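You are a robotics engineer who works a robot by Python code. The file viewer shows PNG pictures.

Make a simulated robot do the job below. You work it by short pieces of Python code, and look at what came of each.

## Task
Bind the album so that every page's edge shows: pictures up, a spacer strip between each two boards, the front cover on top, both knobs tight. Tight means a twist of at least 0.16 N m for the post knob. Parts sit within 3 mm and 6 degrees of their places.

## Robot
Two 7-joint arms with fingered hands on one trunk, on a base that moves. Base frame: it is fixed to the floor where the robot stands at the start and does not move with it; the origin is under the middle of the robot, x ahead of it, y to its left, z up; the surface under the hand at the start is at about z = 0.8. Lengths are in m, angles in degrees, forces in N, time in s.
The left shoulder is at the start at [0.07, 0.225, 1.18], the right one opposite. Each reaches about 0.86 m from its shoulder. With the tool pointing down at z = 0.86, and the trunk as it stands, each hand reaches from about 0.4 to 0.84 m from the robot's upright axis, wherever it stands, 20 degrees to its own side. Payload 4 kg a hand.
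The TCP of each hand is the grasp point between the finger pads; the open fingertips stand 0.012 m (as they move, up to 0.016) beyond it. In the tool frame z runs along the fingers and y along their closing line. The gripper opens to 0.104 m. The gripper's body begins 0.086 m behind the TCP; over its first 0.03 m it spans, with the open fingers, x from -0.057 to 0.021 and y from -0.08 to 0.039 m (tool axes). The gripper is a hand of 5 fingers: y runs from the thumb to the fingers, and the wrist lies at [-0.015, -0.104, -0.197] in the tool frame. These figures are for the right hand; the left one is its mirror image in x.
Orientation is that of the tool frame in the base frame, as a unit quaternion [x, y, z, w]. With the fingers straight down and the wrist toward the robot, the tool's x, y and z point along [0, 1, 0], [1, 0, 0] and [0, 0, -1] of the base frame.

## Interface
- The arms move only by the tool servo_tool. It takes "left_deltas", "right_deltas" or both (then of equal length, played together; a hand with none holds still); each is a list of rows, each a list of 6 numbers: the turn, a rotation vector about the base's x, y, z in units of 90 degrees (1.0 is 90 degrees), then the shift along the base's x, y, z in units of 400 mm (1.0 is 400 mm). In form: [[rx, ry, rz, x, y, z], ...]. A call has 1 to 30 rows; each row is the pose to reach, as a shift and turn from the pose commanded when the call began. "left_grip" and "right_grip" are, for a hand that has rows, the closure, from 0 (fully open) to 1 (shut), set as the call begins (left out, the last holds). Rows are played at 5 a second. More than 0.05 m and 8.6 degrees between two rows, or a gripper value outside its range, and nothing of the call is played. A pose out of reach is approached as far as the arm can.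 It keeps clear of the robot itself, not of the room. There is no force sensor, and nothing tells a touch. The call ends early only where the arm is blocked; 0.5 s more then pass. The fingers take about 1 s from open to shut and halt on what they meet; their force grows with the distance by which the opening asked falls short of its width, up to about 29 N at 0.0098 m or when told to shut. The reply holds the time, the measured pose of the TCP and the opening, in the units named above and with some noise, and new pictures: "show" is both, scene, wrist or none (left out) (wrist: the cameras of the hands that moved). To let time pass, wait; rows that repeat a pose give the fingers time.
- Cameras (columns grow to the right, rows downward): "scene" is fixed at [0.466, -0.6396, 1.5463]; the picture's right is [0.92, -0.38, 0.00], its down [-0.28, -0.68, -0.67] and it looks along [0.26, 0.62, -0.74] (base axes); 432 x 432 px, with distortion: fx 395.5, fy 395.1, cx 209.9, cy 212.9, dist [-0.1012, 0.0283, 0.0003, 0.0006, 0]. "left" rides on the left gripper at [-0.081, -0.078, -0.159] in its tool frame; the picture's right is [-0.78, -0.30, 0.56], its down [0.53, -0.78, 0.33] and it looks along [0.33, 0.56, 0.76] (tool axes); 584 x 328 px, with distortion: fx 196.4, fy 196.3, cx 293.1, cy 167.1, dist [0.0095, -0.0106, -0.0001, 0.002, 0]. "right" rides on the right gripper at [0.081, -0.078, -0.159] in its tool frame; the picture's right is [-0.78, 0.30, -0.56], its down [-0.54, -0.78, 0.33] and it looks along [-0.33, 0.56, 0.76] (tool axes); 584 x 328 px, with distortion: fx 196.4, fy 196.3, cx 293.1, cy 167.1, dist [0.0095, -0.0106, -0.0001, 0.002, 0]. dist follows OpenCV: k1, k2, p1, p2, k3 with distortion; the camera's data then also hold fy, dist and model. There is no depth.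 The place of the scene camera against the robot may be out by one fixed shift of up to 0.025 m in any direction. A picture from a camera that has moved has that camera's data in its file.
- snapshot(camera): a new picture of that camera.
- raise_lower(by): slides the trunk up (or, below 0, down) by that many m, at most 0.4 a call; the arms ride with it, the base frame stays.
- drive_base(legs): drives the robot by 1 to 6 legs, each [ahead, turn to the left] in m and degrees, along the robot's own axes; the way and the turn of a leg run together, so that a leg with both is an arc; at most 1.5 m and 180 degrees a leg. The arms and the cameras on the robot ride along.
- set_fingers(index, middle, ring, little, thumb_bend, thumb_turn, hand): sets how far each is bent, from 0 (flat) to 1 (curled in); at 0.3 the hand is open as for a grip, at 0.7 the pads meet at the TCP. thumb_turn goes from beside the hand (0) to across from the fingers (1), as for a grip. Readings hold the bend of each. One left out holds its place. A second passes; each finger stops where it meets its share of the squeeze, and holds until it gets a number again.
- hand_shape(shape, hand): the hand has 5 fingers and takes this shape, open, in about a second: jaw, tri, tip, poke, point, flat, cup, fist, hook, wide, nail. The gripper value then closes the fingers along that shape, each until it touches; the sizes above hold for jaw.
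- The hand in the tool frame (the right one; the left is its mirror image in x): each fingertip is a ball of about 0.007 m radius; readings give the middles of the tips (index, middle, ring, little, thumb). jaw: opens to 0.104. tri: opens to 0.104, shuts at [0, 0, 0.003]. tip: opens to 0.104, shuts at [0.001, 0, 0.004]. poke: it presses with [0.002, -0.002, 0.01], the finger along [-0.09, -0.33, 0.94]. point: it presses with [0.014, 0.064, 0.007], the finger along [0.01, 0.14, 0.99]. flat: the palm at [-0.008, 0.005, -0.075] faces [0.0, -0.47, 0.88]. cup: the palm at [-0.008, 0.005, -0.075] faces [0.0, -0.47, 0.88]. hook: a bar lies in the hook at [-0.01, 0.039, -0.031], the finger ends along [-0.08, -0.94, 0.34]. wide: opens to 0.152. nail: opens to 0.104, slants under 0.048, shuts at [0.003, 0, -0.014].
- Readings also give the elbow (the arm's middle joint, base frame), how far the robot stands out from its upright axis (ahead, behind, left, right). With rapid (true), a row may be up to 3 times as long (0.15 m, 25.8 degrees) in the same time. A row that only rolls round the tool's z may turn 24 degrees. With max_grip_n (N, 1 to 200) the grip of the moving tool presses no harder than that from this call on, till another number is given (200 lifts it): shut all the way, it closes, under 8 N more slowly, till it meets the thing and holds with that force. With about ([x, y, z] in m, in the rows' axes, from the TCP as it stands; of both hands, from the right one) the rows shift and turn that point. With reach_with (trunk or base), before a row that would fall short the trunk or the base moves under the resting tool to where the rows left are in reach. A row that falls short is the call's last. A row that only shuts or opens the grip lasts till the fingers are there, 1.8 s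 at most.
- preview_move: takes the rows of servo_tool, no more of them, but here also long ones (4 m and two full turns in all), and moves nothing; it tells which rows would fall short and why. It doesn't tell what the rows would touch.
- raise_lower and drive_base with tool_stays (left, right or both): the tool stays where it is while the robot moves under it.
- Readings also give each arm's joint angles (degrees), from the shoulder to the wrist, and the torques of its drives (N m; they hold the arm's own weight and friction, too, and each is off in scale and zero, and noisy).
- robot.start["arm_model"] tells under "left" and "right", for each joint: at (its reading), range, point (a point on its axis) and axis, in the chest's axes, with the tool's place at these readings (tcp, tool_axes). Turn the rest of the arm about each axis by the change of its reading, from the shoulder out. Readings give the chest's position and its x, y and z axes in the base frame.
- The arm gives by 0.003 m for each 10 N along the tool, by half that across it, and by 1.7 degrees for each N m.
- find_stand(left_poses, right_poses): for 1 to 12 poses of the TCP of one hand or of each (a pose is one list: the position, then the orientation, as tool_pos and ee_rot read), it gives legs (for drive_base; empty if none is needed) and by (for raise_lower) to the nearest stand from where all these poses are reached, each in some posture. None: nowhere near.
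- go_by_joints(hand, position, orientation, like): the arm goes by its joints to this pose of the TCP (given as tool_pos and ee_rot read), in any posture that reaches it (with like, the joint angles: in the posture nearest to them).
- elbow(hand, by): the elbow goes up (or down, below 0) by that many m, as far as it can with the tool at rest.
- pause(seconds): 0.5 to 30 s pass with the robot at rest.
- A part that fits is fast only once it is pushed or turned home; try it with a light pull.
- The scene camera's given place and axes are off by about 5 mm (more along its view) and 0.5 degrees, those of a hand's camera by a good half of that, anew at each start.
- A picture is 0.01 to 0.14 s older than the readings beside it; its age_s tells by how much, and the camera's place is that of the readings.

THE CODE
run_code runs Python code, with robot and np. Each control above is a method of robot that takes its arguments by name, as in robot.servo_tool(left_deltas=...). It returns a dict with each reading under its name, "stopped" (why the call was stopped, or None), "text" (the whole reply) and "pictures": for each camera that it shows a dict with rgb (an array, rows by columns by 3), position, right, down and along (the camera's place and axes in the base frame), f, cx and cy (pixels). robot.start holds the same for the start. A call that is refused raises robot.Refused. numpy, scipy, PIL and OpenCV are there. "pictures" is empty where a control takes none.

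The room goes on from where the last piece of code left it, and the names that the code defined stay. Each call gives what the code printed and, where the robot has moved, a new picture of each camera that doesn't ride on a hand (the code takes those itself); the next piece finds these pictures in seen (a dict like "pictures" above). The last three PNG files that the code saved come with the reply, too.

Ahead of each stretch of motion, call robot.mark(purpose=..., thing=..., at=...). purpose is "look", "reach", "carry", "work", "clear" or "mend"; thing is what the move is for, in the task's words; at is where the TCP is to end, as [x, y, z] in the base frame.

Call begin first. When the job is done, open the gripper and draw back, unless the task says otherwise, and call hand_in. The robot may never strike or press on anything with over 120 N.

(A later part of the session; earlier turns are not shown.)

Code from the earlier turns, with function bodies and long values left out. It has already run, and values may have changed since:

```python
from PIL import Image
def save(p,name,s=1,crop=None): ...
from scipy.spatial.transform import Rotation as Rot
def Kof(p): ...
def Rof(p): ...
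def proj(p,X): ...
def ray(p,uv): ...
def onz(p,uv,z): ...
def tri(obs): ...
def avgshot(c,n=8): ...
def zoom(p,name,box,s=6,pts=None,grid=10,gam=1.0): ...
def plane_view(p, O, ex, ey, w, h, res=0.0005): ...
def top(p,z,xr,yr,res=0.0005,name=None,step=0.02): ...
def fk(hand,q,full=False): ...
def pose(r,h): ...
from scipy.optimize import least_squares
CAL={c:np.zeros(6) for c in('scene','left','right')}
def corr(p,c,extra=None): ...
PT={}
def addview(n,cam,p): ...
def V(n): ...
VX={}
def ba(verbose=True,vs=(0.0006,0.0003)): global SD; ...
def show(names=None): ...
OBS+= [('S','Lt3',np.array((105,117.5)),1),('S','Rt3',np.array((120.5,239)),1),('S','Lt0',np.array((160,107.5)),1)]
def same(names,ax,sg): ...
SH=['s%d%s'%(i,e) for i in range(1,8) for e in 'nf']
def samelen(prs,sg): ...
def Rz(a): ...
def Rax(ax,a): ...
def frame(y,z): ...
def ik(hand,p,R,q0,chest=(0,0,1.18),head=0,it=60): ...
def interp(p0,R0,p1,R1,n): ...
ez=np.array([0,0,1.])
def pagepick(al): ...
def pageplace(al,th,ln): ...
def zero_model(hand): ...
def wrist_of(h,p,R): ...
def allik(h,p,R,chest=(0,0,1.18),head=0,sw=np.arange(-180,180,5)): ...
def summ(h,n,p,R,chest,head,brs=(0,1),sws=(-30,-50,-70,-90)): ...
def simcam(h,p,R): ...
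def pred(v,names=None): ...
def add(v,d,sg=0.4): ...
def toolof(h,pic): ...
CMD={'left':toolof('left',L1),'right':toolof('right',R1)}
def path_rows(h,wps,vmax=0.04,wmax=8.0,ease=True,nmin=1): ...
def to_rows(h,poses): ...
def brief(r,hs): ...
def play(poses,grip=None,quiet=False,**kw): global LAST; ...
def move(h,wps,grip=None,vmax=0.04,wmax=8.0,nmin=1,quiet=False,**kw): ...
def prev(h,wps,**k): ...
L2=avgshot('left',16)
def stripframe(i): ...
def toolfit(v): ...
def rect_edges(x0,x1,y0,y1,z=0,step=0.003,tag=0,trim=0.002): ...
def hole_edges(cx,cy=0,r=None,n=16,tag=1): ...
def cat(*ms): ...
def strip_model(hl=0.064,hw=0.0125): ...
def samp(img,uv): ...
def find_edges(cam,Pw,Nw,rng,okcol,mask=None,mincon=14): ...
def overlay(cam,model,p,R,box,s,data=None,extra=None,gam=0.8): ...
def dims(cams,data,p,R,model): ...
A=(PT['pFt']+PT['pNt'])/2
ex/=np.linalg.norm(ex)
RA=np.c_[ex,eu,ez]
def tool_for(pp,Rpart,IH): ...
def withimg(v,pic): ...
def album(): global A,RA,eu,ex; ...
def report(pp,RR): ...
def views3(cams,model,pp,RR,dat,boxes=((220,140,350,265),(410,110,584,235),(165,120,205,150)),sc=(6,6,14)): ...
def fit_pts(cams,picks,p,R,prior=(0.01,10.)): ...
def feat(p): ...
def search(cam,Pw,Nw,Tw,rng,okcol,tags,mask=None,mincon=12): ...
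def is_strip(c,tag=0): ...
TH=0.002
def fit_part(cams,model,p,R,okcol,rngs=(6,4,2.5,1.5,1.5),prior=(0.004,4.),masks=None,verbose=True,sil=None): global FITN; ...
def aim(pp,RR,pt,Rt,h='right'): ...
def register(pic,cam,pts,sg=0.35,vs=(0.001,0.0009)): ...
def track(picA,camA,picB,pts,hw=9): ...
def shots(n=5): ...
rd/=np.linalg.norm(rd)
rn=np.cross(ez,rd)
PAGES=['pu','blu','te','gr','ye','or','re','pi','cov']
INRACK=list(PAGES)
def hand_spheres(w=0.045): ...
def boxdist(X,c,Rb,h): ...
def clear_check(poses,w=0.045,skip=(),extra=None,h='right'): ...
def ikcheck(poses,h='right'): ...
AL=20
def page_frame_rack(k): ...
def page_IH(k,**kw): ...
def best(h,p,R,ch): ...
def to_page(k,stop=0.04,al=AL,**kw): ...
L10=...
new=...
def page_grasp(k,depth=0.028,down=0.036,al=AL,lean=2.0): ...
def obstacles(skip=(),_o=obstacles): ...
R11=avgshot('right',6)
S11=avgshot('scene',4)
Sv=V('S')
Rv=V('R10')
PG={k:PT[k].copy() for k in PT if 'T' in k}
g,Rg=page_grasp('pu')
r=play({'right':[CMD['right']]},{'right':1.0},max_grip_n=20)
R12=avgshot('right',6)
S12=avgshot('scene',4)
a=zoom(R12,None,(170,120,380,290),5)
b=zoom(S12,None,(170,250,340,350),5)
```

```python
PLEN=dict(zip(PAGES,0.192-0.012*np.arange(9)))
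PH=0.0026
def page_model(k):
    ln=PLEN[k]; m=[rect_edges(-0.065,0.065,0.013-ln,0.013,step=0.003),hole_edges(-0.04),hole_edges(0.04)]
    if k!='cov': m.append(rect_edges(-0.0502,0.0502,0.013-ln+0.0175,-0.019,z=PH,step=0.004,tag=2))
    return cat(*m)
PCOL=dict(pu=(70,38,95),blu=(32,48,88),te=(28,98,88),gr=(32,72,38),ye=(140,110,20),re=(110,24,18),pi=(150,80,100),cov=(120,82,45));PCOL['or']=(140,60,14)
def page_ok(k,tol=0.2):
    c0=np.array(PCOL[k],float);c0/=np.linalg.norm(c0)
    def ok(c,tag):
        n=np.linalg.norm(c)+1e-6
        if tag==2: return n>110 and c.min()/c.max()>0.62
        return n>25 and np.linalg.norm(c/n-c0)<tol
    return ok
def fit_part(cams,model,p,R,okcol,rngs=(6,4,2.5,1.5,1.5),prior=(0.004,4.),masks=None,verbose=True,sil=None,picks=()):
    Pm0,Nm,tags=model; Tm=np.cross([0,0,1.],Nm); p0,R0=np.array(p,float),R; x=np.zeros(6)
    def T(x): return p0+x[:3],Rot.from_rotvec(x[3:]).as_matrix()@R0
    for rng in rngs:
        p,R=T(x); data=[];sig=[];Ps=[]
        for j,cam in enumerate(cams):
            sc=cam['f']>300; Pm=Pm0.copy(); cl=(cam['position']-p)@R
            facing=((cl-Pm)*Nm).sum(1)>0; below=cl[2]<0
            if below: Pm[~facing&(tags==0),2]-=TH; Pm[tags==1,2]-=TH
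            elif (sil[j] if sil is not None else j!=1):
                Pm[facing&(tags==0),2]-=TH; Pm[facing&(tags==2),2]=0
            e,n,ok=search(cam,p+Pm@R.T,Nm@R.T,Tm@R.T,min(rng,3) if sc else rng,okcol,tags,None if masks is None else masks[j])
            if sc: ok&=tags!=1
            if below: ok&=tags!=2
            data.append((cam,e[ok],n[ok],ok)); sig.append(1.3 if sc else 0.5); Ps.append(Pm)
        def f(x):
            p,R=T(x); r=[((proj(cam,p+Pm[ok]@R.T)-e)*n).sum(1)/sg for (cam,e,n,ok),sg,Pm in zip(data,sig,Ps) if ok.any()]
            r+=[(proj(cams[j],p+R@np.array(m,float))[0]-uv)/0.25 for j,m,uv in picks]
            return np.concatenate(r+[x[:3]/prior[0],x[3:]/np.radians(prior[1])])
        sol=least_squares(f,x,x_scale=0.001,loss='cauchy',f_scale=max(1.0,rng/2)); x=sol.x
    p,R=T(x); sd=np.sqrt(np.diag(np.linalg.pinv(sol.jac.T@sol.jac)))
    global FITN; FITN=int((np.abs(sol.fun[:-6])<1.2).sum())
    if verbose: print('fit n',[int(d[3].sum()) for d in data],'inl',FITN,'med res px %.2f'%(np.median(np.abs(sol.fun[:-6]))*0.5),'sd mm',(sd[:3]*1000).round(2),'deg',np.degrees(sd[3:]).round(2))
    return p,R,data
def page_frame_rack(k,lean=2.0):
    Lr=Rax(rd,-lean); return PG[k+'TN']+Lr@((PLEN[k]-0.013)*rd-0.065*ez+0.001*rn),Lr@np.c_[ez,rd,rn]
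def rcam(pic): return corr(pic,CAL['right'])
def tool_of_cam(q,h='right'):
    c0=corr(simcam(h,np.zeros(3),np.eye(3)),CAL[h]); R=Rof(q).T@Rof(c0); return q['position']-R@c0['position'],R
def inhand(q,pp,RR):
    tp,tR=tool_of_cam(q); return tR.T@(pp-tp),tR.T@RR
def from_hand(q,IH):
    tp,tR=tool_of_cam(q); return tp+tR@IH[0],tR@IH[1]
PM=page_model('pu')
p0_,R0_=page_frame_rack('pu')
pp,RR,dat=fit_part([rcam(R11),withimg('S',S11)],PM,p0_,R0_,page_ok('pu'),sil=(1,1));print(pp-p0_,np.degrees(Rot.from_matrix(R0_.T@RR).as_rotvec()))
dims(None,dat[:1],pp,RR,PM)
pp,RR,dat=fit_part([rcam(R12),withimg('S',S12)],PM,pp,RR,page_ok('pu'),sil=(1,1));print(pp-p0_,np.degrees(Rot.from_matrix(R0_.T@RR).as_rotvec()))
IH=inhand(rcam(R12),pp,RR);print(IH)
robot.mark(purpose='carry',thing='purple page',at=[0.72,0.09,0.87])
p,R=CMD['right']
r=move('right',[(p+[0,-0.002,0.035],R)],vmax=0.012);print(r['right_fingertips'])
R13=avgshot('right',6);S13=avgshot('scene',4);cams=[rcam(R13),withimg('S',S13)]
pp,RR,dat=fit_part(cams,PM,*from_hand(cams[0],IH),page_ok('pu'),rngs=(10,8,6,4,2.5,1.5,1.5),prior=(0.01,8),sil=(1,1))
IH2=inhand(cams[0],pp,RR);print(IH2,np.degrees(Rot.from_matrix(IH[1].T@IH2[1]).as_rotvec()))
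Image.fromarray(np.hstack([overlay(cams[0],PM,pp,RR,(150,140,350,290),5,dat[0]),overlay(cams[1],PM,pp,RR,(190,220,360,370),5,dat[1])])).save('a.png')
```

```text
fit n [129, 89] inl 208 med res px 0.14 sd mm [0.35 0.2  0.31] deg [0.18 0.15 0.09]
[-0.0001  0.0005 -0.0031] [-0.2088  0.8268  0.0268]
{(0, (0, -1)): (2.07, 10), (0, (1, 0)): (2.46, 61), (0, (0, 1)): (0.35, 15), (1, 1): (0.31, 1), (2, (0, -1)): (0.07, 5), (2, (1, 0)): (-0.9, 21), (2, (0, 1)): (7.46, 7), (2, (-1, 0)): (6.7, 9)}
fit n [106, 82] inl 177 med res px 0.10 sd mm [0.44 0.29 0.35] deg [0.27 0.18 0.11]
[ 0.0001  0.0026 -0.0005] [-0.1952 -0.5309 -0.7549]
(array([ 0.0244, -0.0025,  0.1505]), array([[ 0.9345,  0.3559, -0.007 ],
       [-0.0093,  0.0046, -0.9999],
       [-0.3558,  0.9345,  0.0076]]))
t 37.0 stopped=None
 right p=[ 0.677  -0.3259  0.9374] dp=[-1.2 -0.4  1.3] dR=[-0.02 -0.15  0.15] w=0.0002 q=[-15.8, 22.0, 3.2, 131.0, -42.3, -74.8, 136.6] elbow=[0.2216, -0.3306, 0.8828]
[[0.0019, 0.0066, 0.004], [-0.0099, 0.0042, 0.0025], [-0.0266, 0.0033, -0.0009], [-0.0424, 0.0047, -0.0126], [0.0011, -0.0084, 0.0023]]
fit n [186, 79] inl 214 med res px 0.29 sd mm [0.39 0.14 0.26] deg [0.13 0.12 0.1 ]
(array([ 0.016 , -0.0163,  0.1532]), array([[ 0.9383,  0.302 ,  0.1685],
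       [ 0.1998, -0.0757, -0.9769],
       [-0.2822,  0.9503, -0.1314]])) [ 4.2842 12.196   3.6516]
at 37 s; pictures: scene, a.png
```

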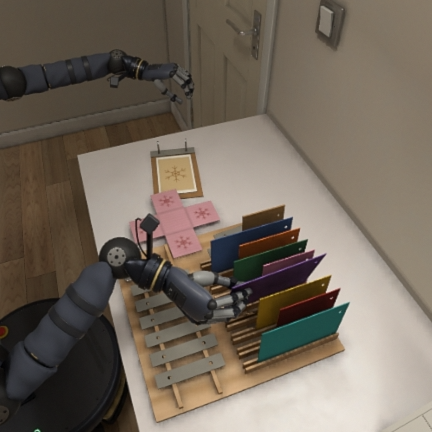

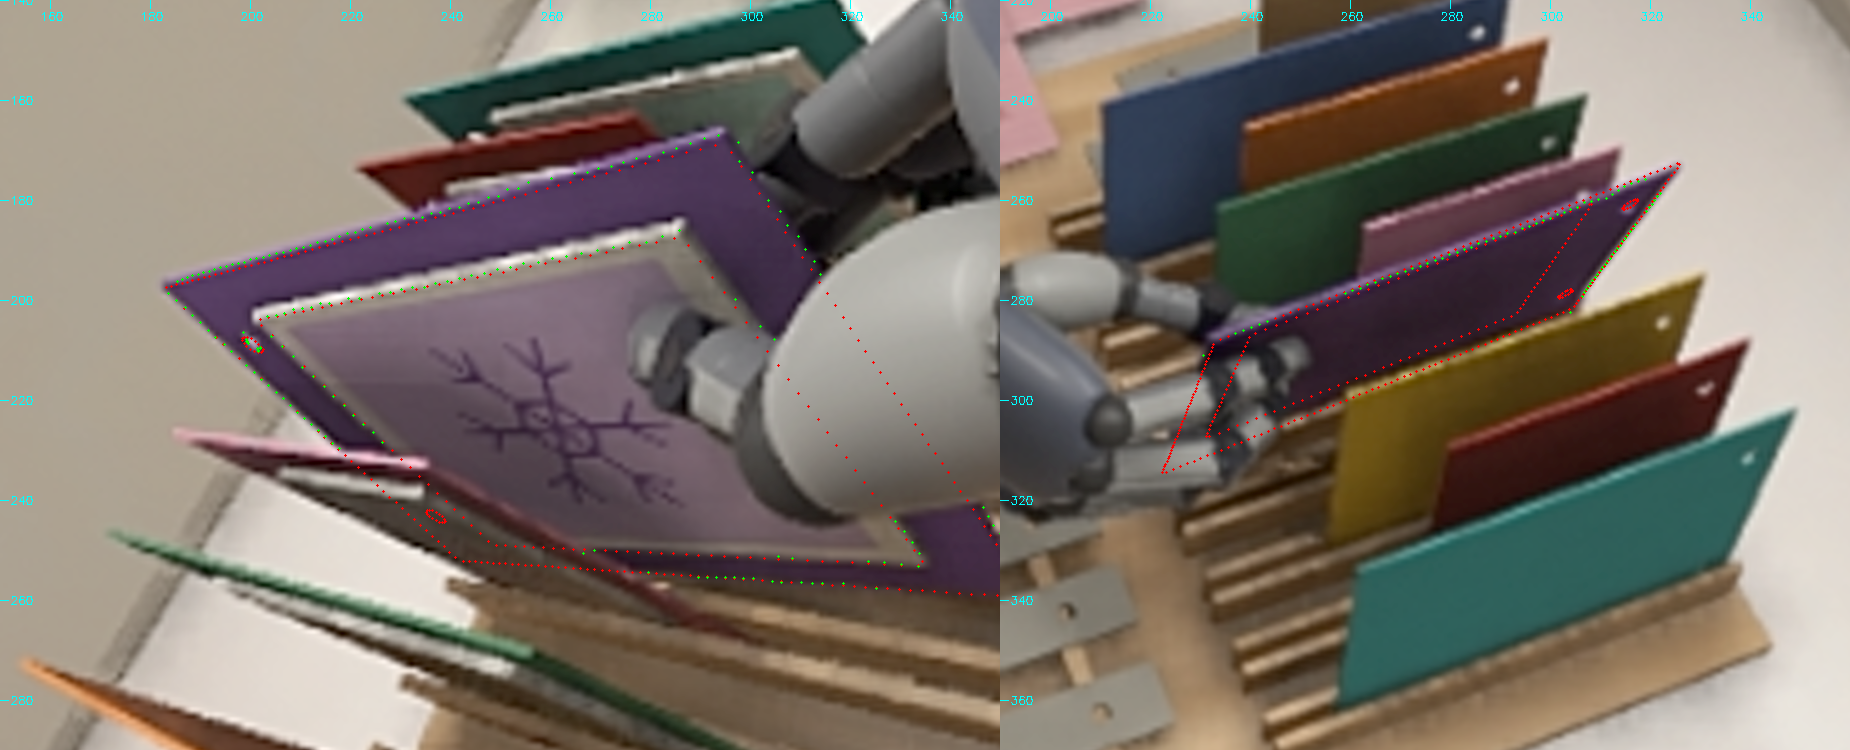

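```python
def cmd_IH(pp,RR,h='right'):
    p,R=CMD[h]; return R.T@(pp-p),R.T@RR
def page_spheres(k,IH):
    ln=PLEN[k]; X,Y=np.meshgrid(np.linspace(-0.065,0.065,6),np.linspace(0.013-ln,0.013,8))
    Q=np.c_[X.ravel(),Y.ravel(),0*X.ravel()]; return np.c_[IH[0]+Q@IH[1].T,np.full(len(Q),0.002)]
def slerpR(Ra,Rb,t): return Rot.from_rotvec(Rot.from_matrix(Rb@Ra.T).as_rotvec()*t).as_matrix()@Ra
def carry_page(k,IHc,tilt=15,hov=(0,-0.02,0.045),first=0.02,fwd=0.03):
    p,R=CMD['right']; Rup=np.c_[ez,rd,rn]; Rt=Rup@IHc[1].T
    ctr=page_frame_rack(k,0)[0]-0.004*rn
    t1=tool_for(np.r_[ctr[:2],0],Rup,IHc)[0]
    ph,Rh=tool_for(A+RA@np.array(hov),RA@Rax([1,0,0],-tilt),IHc)
    zc=tool_for(np.r_[ctr[:2],0.939+0.065+0.018],Rup,IHc)[0][2]
    x1=max(t1[0]+0.0,min(t1[0]+fwd,0.715))
    return [(np.r_[t1[:2],p[2]+first],Rt),(np.r_[t1[0]+(x1-t1[0])*0.8,t1[1],zc-0.02],Rt),(np.r_[x1,t1[1]+0.005,zc+0.008],Rt),(np.r_[x1,max(t1[1]+0.08,-0.17),zc+0.012],slerpR(Rt,Rh,0.3)),(np.r_[0.715,-0.02,zc-0.005],slerpR(Rt,Rh,0.72)),(ph+[0,-0.03,0.03],Rh),(ph,Rh)]
IHc=cmd_IH(pp,RR)
INRACK.remove('pu')
wps=carry_page('pu',IHc);ps=path_rows('right',wps);clear_check(ps,w=0.005);clear_check(ps[2:],w=0,extra=page_spheres('pu',IHc));ikcheck(ps);prev('right',wps)
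print(wps[-1])
r=move('right',wps[:1],vmax=0.02,wmax=5)
print(r['right_fingertips'])
R13=avgshot('right',6);S13=avgshot('scene',4);cams=[rcam(R13),withimg('S',S13)]
pp,RR,dat=fit_part(cams,PM,*from_hand(cams[0],IH2),page_ok('pu'),rngs=(10,8,6,4,2.5,1.5,1.5),prior=(0.01,8),sil=(1,1))
IH3=inhand(cams[0],pp,RR);print(IH3,np.degrees(Rot.from_matrix(IH[1].T@IH3[1]).as_rotvec()),pp)
Image.fromarray(np.hstack([overlay(cams[0],PM,pp,RR,(150,140,350,290),5,dat[0]),overlay(cams[1],PM,pp,RR,(190,220,360,370),5,dat[1])])).save('a.png')
```

```text
clear {'gr': (0.036, 0), 'ye': (0.015, 0)}
clear {'blu': (0.014, 3), 'gr': (0.019, 2), 'ye': (0.022, 0), 'or': (0.011, 3), 'pi': (0.022, 2), 'cov': (-0.001, 4)}
ik err 0.1159 margin 0 elbow z min 0.85 [  39.   15.  -21.   94.   54. -101.  131.]
19 rows: right hand would fall short: row 10, 11, 12, 13, 14, 15, 16, 17, 18, 19 (row 10: the arm would meet the robot's body; short by 0.009 m and 3.0 degrees; another posture of the arm reaches the last pose; with reach_with the robot looks for a place from which the rows are in reach)
right fingertips at the last pose, as now bent (base frame): [[0.723, 0.079, 0.925], [0.709, 0.076, 0.925], [0.692, 0.072, 0.927], [0.678, 0.058, 0.929], [0.719, 0.081, 0.939]]
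(array([0.7187, 0.0765, 0.932 ]), array([[ 0.9919,  0.1138, -0.0568],
       [ 0.095 , -0.3653,  0.926 ],
       [ 0.0846, -0.9239, -0.3732]]))
t 38.4 stopped=None
 right p=[ 0.6778 -0.3284  0.9577] dp=[ 0.4 -2.8  1.6] dR=[ 0.06 -0.01 -0.01] w=0.0002 q=[-13.4, 21.9, -1.0, 129.0, -55.0, -77.3, 135.8] elbow=[0.2344, -0.3244, 0.8757]
[[0.0059, 0.0054, 0.0052], [-0.0099, 0.0042, 0.0025], [-0.0273, 0.0038, 0.0003], [-0.0424, 0.0047, -0.0126], [0.0011, -0.0084, 0.0023]]
fit n [178, 107] inl 239 med res px 0.18 sd mm [0.31 0.17 0.22] deg [0.19 0.1  0.1 ]
(array([ 0.0187, -0.0202,  0.151 ]), array([[ 0.9418,  0.3118,  0.1254],
       [ 0.1645, -0.1025, -0.981 ],
       [-0.293 ,  0.9446, -0.1478]])) [ 5.9313 10.1658  3.0577] [ 0.8268 -0.3292  0.9269]
at 38 s; pictures: scene, a.png
```

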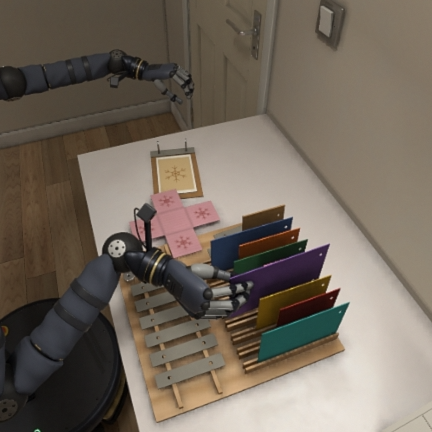

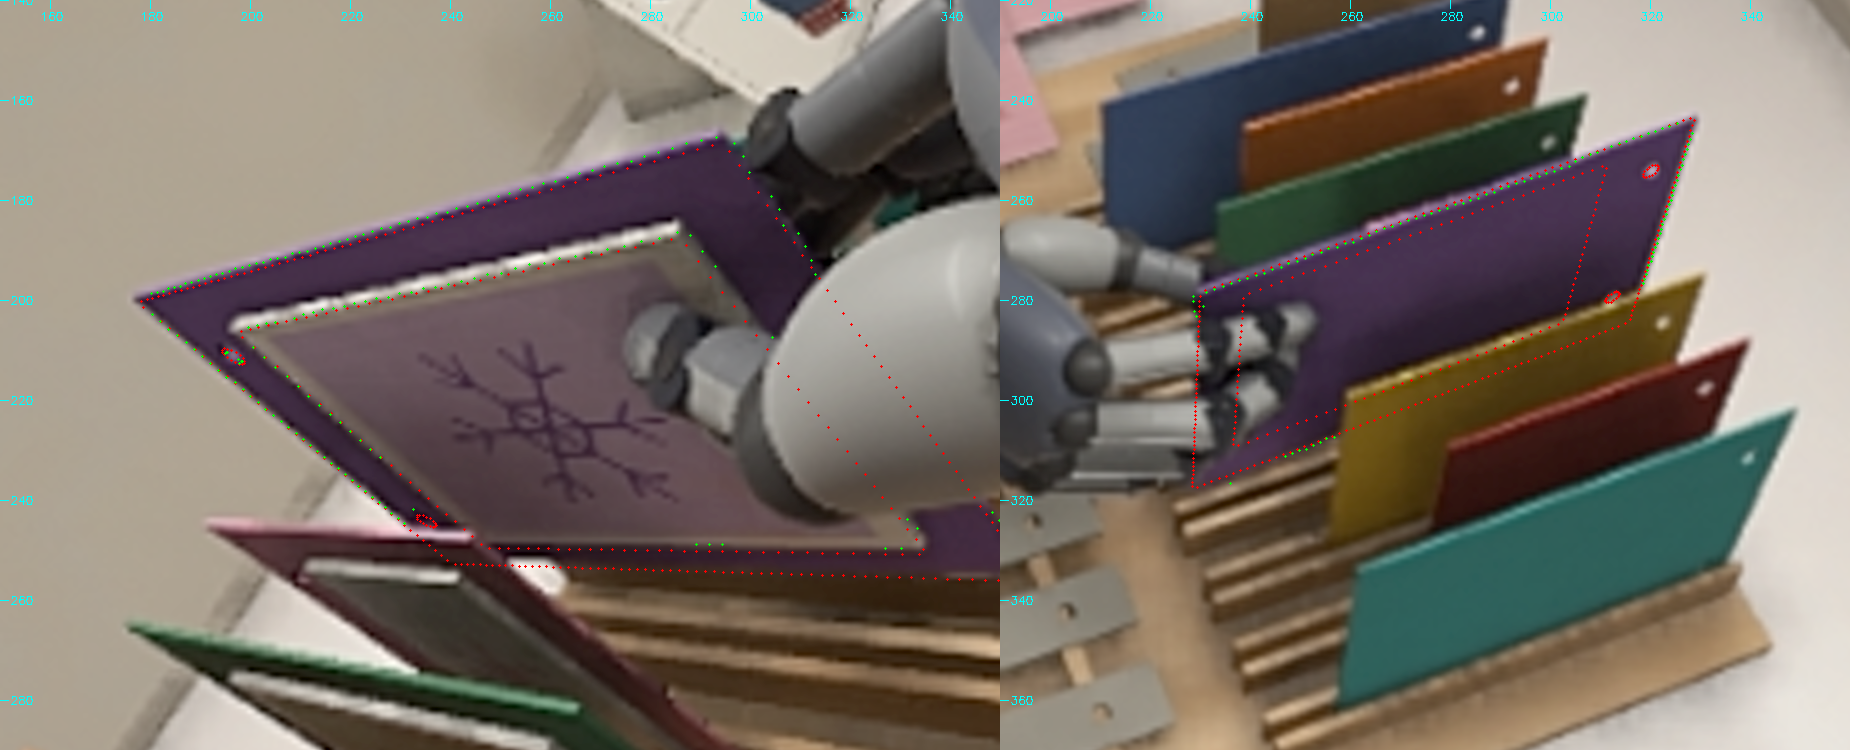

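```python
def lowest(k,IH,R): return (page_spheres(k,IH)[:,:3]@R.T)[:,2].min()
def carry_page(k,IHc,tilt=15,hov=(0,-0.02,0.045),xf=0.755,first=True):
    p,R=CMD['right']; Rup=np.c_[ez,rd,rn]; Rt=Rup@IHc[1].T
    ctr=page_frame_rack(k,0)[0]-0.004*rn
    t1=tool_for(np.r_[ctr[:2],0],Rup,IHc)[0]
    ph,Rh=tool_for(A+RA@np.array(hov),RA@Rax([1,0,0],-tilt),IHc)
    zc=0.939+0.02-lowest(k,IHc,Rt); x1=max(t1[0],xf); d=(x1-t1[0])*rd/rd[0]
    w=[(np.r_[t1[:2],p[2]+0.02],Rt)] if first else []
    w+=[(np.r_[(t1+0.75*d)[:2],zc-0.015],Rt),(np.r_[(t1+d)[:2],zc+0.008],Rt)]
    y0=t1[1]+d[1]
    for f,y,x in((0.3,max(y0+0.09,-0.21),x1+0.015),(0.62,max(y0+0.15,-0.09),min(x1+0.015,0.77))):
        Rm=slerpR(Rt,Rh,f); w.append((np.r_[x,y,0.939+(0.028 if f<0.5 else 0.015)-lowest(k,IHc,Rm)],Rm))
    return w+[(ph+[0.005,-0.035,0.035],slerpR(Rt,Rh,0.94)),(ph,Rh)]
IHc=cmd_IH(pp,RR)
wps=carry_page('pu',IHc,first=False);ps=path_rows('right',wps);clear_check(ps,w=0.005);clear_check(ps,w=0,extra=page_spheres('pu',IHc));ikcheck(ps);r=prev('right',wps)
sh=np.array([0.258,-0.192,1.18]);print([(p.round(2).tolist(),round(float(np.linalg.norm(wrist_of('right',p,R)-sh)),2)) for p,R in ps])
```

```text
clear {'ye': (0.014, 0)}
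clear {'blu': (0.035, 5), 'gr': (0.032, 4), 'ye': (0.019, 0), 'or': (0.035, 5), 'pi': (0.024, 0), 'cov': (0.037, 6)}
ik err 0.0941 margin 0 elbow z min 0.85 [  38.    7.  -13.   92.   45. -110.  126.]
18 rows: every row is in reach
right fingertips at the last pose, as now bent (base frame): [[0.723, 0.08, 0.926], [0.708, 0.077, 0.926], [0.691, 0.073, 0.928], [0.677, 0.059, 0.931], [0.718, 0.082, 0.939]]
[([0.69, -0.33, 0.97], 0.31), ([0.71, -0.33, 1.0], 0.32), ([0.73, -0.33, 1.04], 0.32), ([0.76, -0.32, 1.06], 0.33), ([0.76, -0.29, 1.07], 0.33), ([0.76, -0.26, 1.08], 0.33), ([0.77, -0.23, 1.09], 0.34), ([0.77, -0.2, 1.1], 0.35), ([0.77, -0.17, 1.09], 0.36), ([0.77, -0.14, 1.08], 0.37), ([0.77, -0.11, 1.08], 0.39), ([0.77, -0.08, 1.07], 0.4), ([0.76, -0.05, 1.05], 0.41), ([0.75, -0.02, 1.02], 0.42), ([0.74, 0.0, 1.0], 0.43), ([0.73, 0.03, 0.97], 0.45), ([0.72, 0.06, 0.95], 0.46), ([0.72, 0.08, 0.93], 0.47)]
at 38 s; pictures: scene
```

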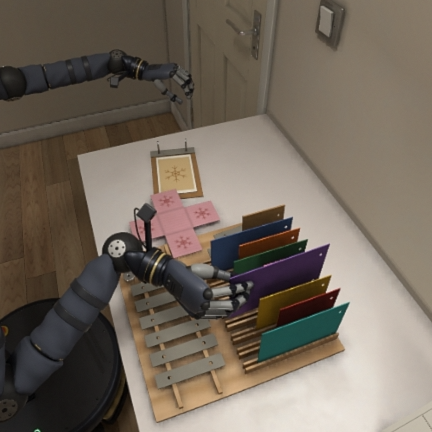

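```python
r=move('right',wps);print(r['right_fingertips'])
R14,L14,S14=shots(6)
zoom(L14,'b.png',(340,0,584,290),4.5,pts=pred('L2',['pNt','pFt']),grid=20)
c=rcam(R14); pp,RR=from_hand(c,IH3)
Image.fromarray(np.hstack([overlay(c,PM,pp,RR,(130,120,370,310),5),overlay(withimg('S',S14),PM,pp,RR,(120,90,240,280),5)])).save('a.png')
```

```text
t 44.0 stopped=None
 right p=[0.7161 0.0754 0.9318] dp=[-1.3 -1.7 -0.6] dR=[-0.05 -0.11 -0.02] w=0.0002 q=[47.3, 27.1, -38.5, 92.7, 69.0, -90.4, 139.1] elbow=[0.5131, -0.2806, 0.9885]
[[0.0059, 0.0054, 0.0052], [-0.0099, 0.0042, 0.0025], [-0.0273, 0.0038, 0.0003], [-0.0424, 0.0047, -0.0126], [0.0011, -0.0084, 0.0023]]
at 44 s; pictures: scene, b.png, a.png
```

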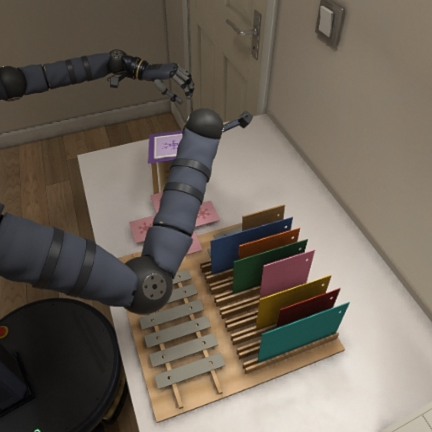

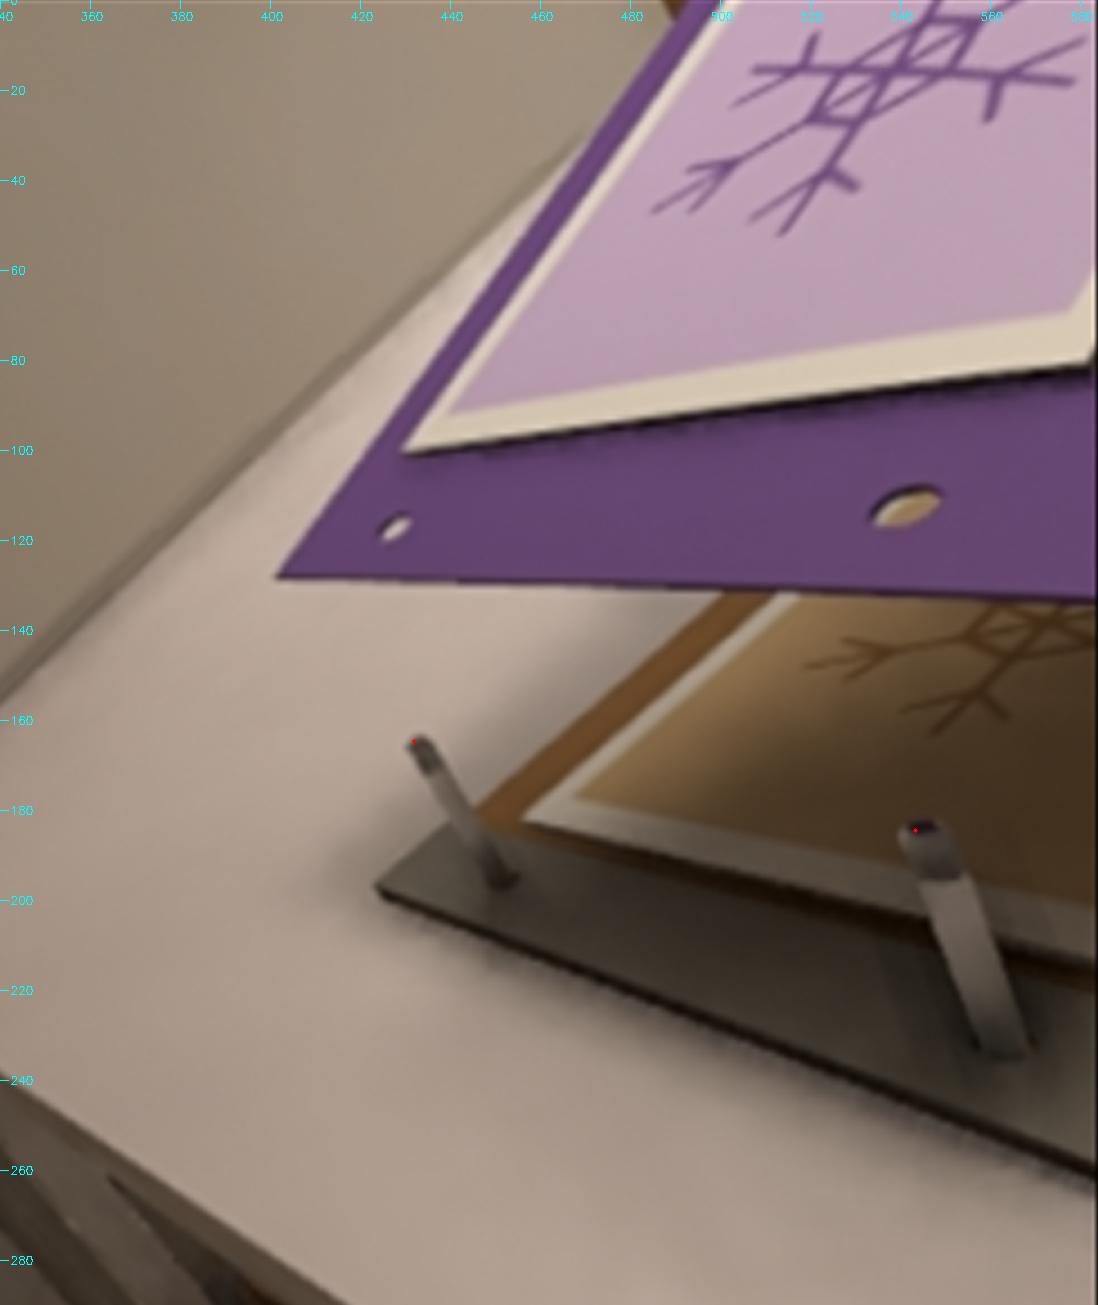

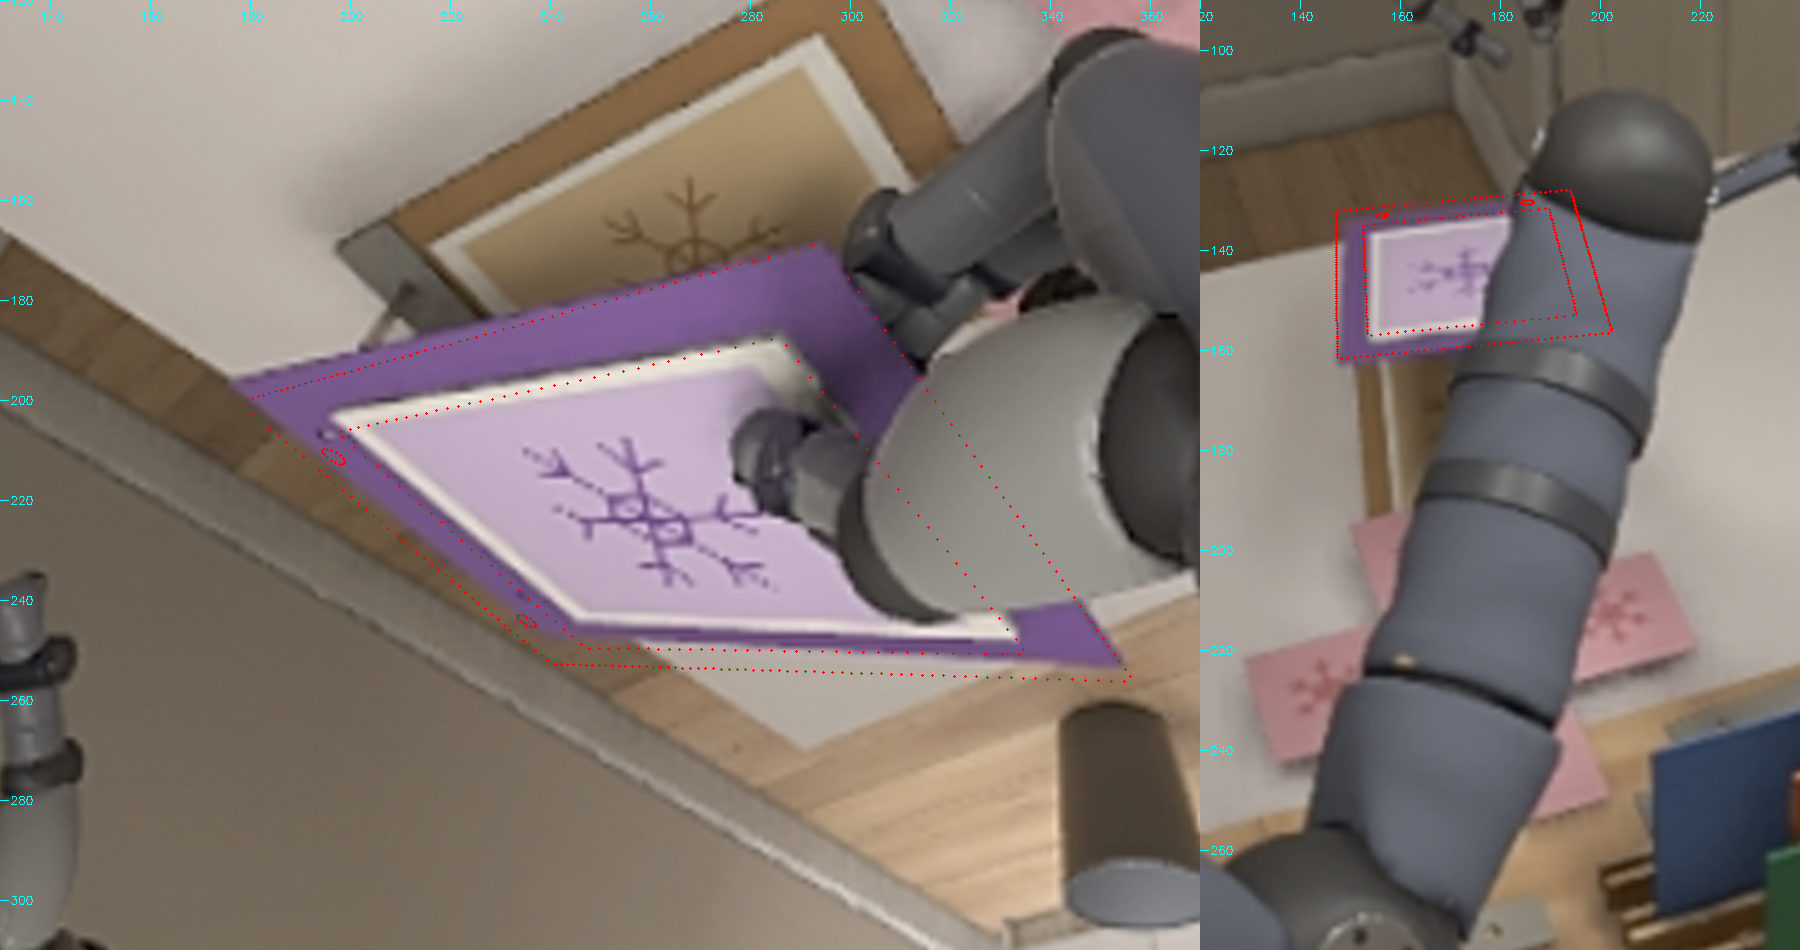

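```python
def post_edges(cam,P_top,zs,r,rng=2.5):
    """silhouette edge points of an upright post; returns model points, found pixels, normals"""
    v=cam['position']-P_top;v[2]=0;v/=np.linalg.norm(v);sd_=np.cross(ez,v)
    Pw=[];Nw=[];Tw=[]
    for z in zs:
        for s in(-1,1): Pw.append(P_top+s*r*sd_-z*ez);Nw.append(s*sd_);Tw.append(ez)
    for a in(-40,-20,0,20,40):
        d=Rz(a)@(-v); Pw.append(P_top+RT*d);Nw.append(d);Tw.append(np.cross(ez,d))
    Pw,Nw,Tw=map(np.array,(Pw,Nw,Tw))
    img=cam['rgb'].astype(np.float32); uv=proj(cam,Pw)
    t=proj(cam,Pw+Tw*1e-4)-uv; t/=np.linalg.norm(t,axis=1)[:,None]; n=np.c_[t[:,1],-t[:,0]]
    n*=np.sign((n*(proj(cam,Pw+Nw*1e-4)-uv)).sum(1))[:,None]
    s=np.arange(-rng-1,rng+1.01,0.25);G=uv[:,None,:]+s[None,:,None]*n[:,None,:]
    F=feat((samp(img,G)*2+samp(img,G+0.6*t[:,None,:])+samp(img,G-0.6*t[:,None,:]))/4)
    g=np.linalg.norm(F[:,4:]-F[:,:-4],axis=2);s2=s[2:-2];out=np.full(len(uv),np.nan)
    for i in range(len(uv)):
        k=g[i].argmax()
        if 2<=k<len(s2)-2 and g[i,k]>9:
            w=np.clip(g[i,k-2:k+3]-0.6*g[i,k],0,None);out[i]=(w*s2[k-2:k+3]).sum()/w.sum()
    return Pw,uv+np.nan_to_num(out)[:,None]*n,n,out
RT=0.0017
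for nm,pic in(('L2',L2),):
    for k in('pNt','pFt'):
        o=post_edges(withimg('L2',pic),PT[k],np.arange(0.002,0.04,0.004),0.0021)[3]; print(k,o[:-5].reshape(-1,2).T.round(2),o[-5:].round(2))
```

```text
pNt [[0.8  0.82 0.78 0.98 0.98 1.04 1.28  nan  nan 0.55]
 [0.34 0.44 0.48 0.29 0.3   nan 0.1   nan 0.88 0.57]] [  nan   nan   nan   nan -0.52]
pFt [[ 0.53  0.52  0.55  0.72  0.55  0.53   nan   nan  0.78  0.76]
 [ 0.01  0.21  0.    0.   -0.02 -0.46  0.28  0.02  0.04 -0.19]] [-0.74 -0.72 -0.65 -0.47 -0.28]
at 44 s; pictures: none, as the robot has not moved
```

```python
RT=0.0012;RP=0.00238
LREF=V('L2'); LX=np.zeros(6)
def regL(pic,zs=np.arange(0.002,0.036,0.002),top=True,verbose=True,hide=None):
    """left view registered on the two posts; keeps the last drift as the prior"""
    global LX
    base=dict(LREF);base['rgb']=pic['rgb'];x=LX.copy();x0=LX.copy()
    for rng in(2.5,1.5):
        cam=corr(base,x);D=[]
        for k in('pNt','pFt'):
            Pw,e,n,o=post_edges(cam,PT[k],zs,RP,rng);ok=np.isfinite(o)
            if not top: ok[-5:]=False
            if hide is not None: ok&=~hide(cam,Pw)
            D.append((Pw[ok],e[ok],n[ok]))
        def f(x):
            c=corr(base,x); return np.concatenate([((proj(c,Pw)-e)*n).sum(1)/0.3 for Pw,e,n in D if len(Pw)]+[(x-x0)[:3]/0.001,(x-x0)[3:]/0.0004])
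        s=least_squares(f,x,x_scale=0.001,loss='cauchy');x=s.x
    LX=x;c=corr(base,x)
    if verbose: print('regL n',[len(d[0]) for d in D],'med %.2f'%(np.median(np.abs(s.fun[:-6]))*0.3),'tips px',proj(c,[PT['pNt'],PT['pFt']]).round(2).tolist())
    return c
def hider(pp,RR,ln,hw=0.066,y1=0.014):
    def h(cam,Pw):
        c=(cam['position']-pp)@RR;q=(Pw-pp)@RR; t=c[2]/(c[2]-q[:,2]+1e-9);X=c+(q-c)*t[:,None]
        return (q[:,2]<0.0005)&(np.abs(X[:,0])<hw+0.003)&(X[:,1]<y1+0.005)&(X[:,1]>0.013-ln-0.003)
    return h
for pic in(L2,L10,L14): cl=regL(pic)
pp,RR=from_hand(c,IH3)
pp,RR=fit_pts([cl],[(0,(-.04,0,0),(541,112.3)),(0,(.04,0,0),(427.6,116.8)),(0,(.065,.013,0),(401,127.6)),(0,(.0502,-.019,PH),(429,100.3))],pp,RR)
pp,RR,dat=fit_part([cl],PM,pp,RR,page_ok('pu'),rngs=(4,2.5,1.5,1.5),prior=(0.01,8),sil=(0,));report(pp,RR);dims(None,dat,pp,RR,PM)
cams=[rcam(R14),cl]
pp,RR,dat=fit_part(cams,PM,pp,RR,page_ok('pu'),rngs=(4,2.5,1.5,1.5),prior=(0.01,8),sil=(1,0));report(pp,RR)
print(inhand(cams[0],pp,RR))
views3(cams,PM,pp,RR,dat,boxes=((165,150,365,265),(384,0,584,245)),sc=(4,5))
```

```text
regL n [30, 35] med 0.15 tips px [[543.15, 185.01], [431.88, 165.03]]
regL n [33, 31] med 0.05 tips px [[544.95, 185.21], [432.57, 165.06]]
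regL n [32, 31] med 0.18 tips px [[545.35, 184.51], [432.72, 164.56]]
pt res px [-0.  -0.   0.1  0.1 -0.1  0.   0.  -0.1]
fit n [170] inl 152 med res px 0.13 sd mm [0.34 0.62 0.35] deg [0.12 0.16 0.19]
near hole [  6.1  -23.4   35.88] far hole [  6.   -23.97  39.85] rot deg (about ex,u,z) [-16.44  -2.77  -0.81]
{(0, (1, 0)): (-0.12, 53), (0, (0, 1)): (-0.0, 41), (1, -1): (-0.14, 15), (1, 1): (-0.27, 16), (2, (0, -1)): (-115.14, 1), (2, (1, 0)): (3.88, 28), (2, (0, 1)): (-2.33, 12), (2, (-1, 0)): (-74.0, 4)}
fit n [225, 176] inl 323 med res px 0.25 sd mm [0.09 0.1  0.06] deg [0.05 0.06 0.06]
near hole [  4.25 -21.6   37.09] far hole [  4.14 -22.72  40.99] rot deg (about ex,u,z) [-16.47  -2.66  -1.2 ]
(array([ 0.0227, -0.0154,  0.152 ]), array([[ 0.938 ,  0.334 ,  0.0929],
       [ 0.125 , -0.0761, -0.9892],
       [-0.3234,  0.9395, -0.1132]]))
at 44 s; pictures: a.png
```

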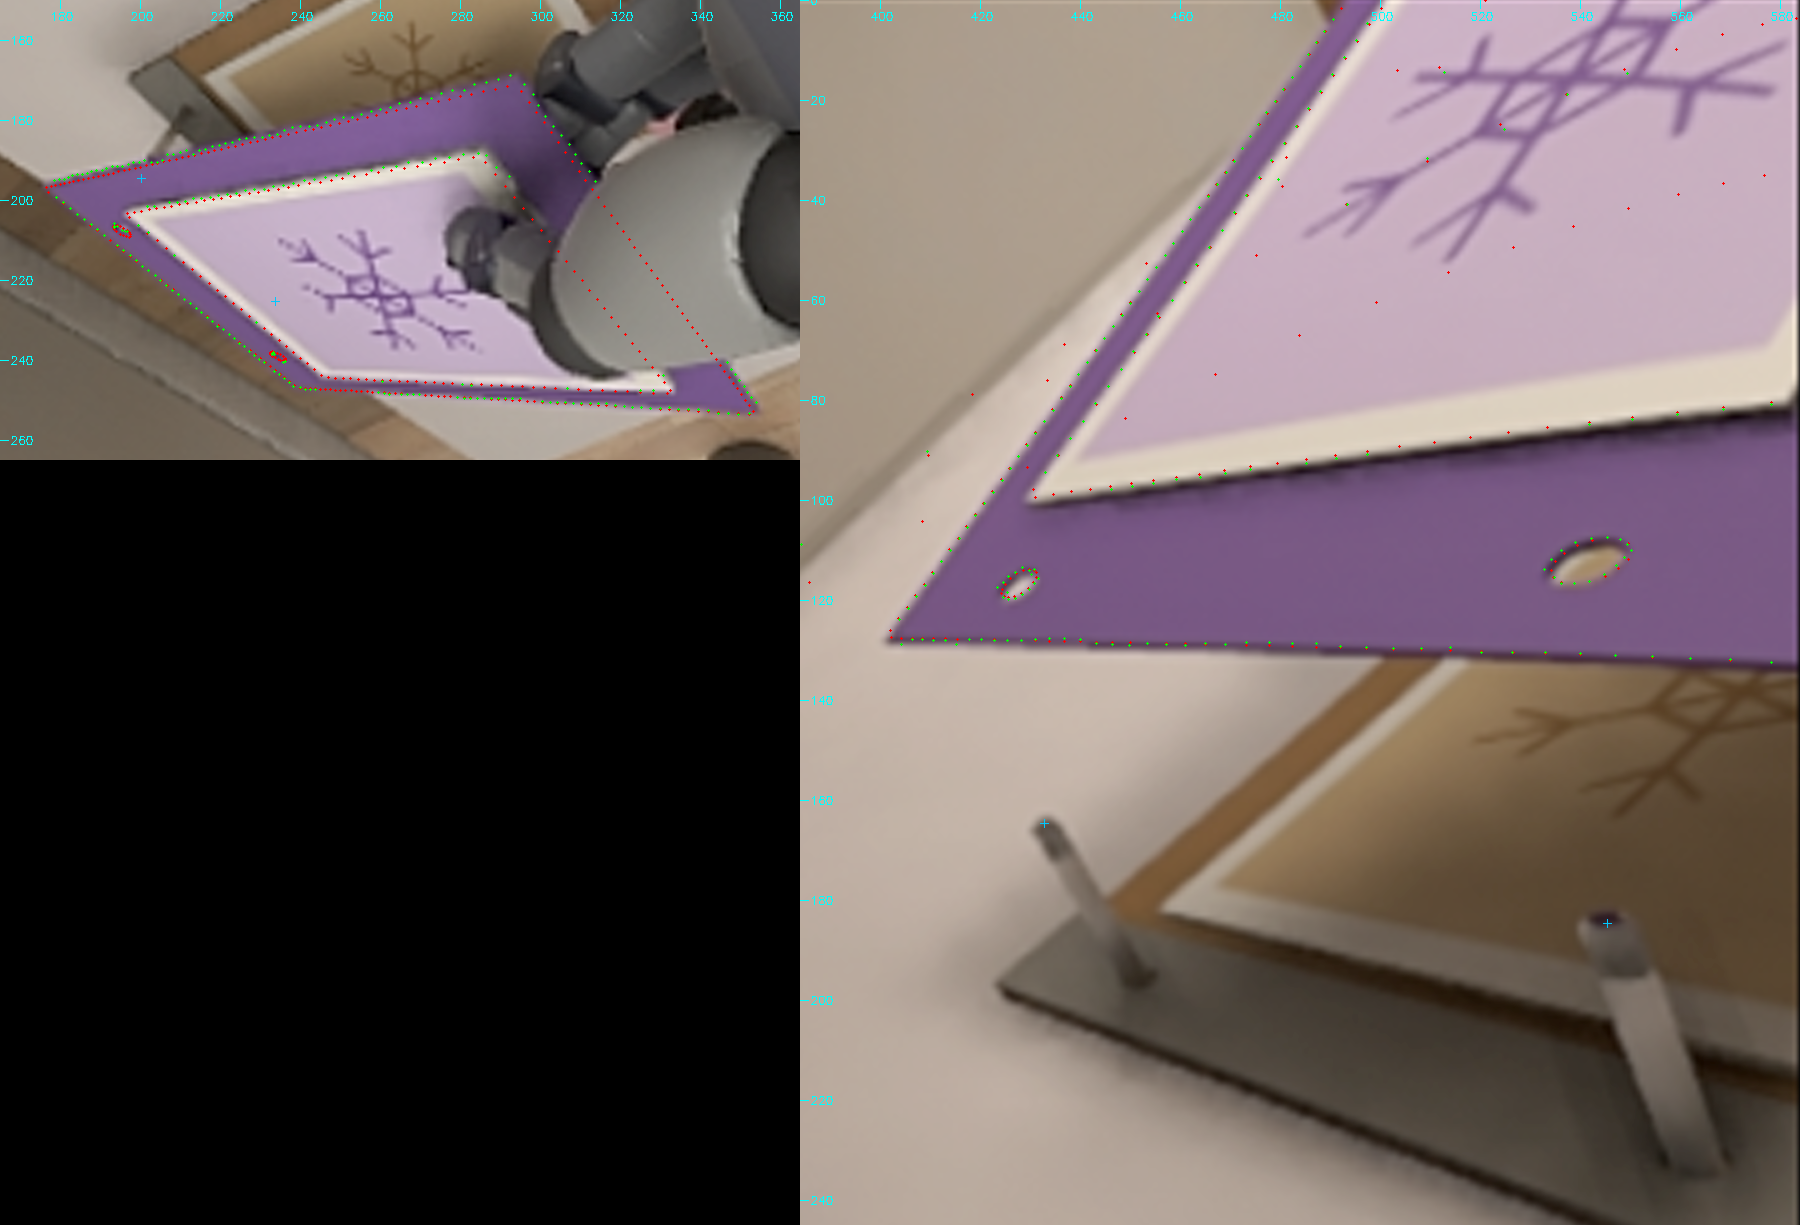

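```python
_proj0=proj
def proj(p,X):
    X=np.atleast_2d(np.array(X,float)); c=(X-p['position'])@Rof(p).T
    z=np.maximum(c[:,2],1e-4);x=c[:,0]/z;y=c[:,1]/z;k1,k2,p1,p2,k3=p['dist'];r2=np.minimum(x*x+y*y,3.6)
    d=1+k1*r2+k2*r2*r2+k3*r2**3
    xd=x*d+2*p1*x*y+p2*(r2+2*x*x); yd=y*d+p1*(r2+2*y*y)+2*p2*x*y
    return np.stack([p['f']*xd+p['cx'],p['fy']*yd+p['cy']],1)
HR=0.0034;SM=strip_model(0.0648,0.0126);PM=page_model('pu')
addview('R14','right',R14)
zoom(R14,'b.png',(185,110,325,200),12,pts=pred('R14',['bcFL','bcFR','phFL','phFR','pFb','pFt','bsnow']))
p1,R1_=fit_pts([cl],[(0,(-.04,0,0),(541,112.3)),(0,(.04,0,0),(427.6,116.8)),(0,(.065,.013,0),(401,127.6)),(0,(.0502,-.019,PH),(429,100.3))],pp,RR);report(p1,R1_)
p1,R1_,dat=fit_part([cl],PM,pp,RR,page_ok('pu'),rngs=(2.5,1.5,1.5),prior=(0.01,8),sil=(0,));report(p1,R1_)
print(np.linalg.norm(PT['pFt']-PT['pNt']))
```

```text
pt res px [-0.  -0.   0.1  0.1 -0.1  0.   0.  -0.1]
near hole [  6.7  -24.45  35.07] far hole [  6.58 -24.47  39.53] rot deg (about ex,u,z) [-16.09  -3.17  -0.46]
fit n [166] inl 154 med res px 0.13 sd mm [0.33 0.63 0.36] deg [0.13 0.17 0.21]
near hole [  5.96 -23.34  35.93] far hole [  5.86 -23.87  39.91] rot deg (about ex,u,z) [-16.42  -2.78  -0.78]
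0.08007105711212338
at 44 s; pictures: b.png
```

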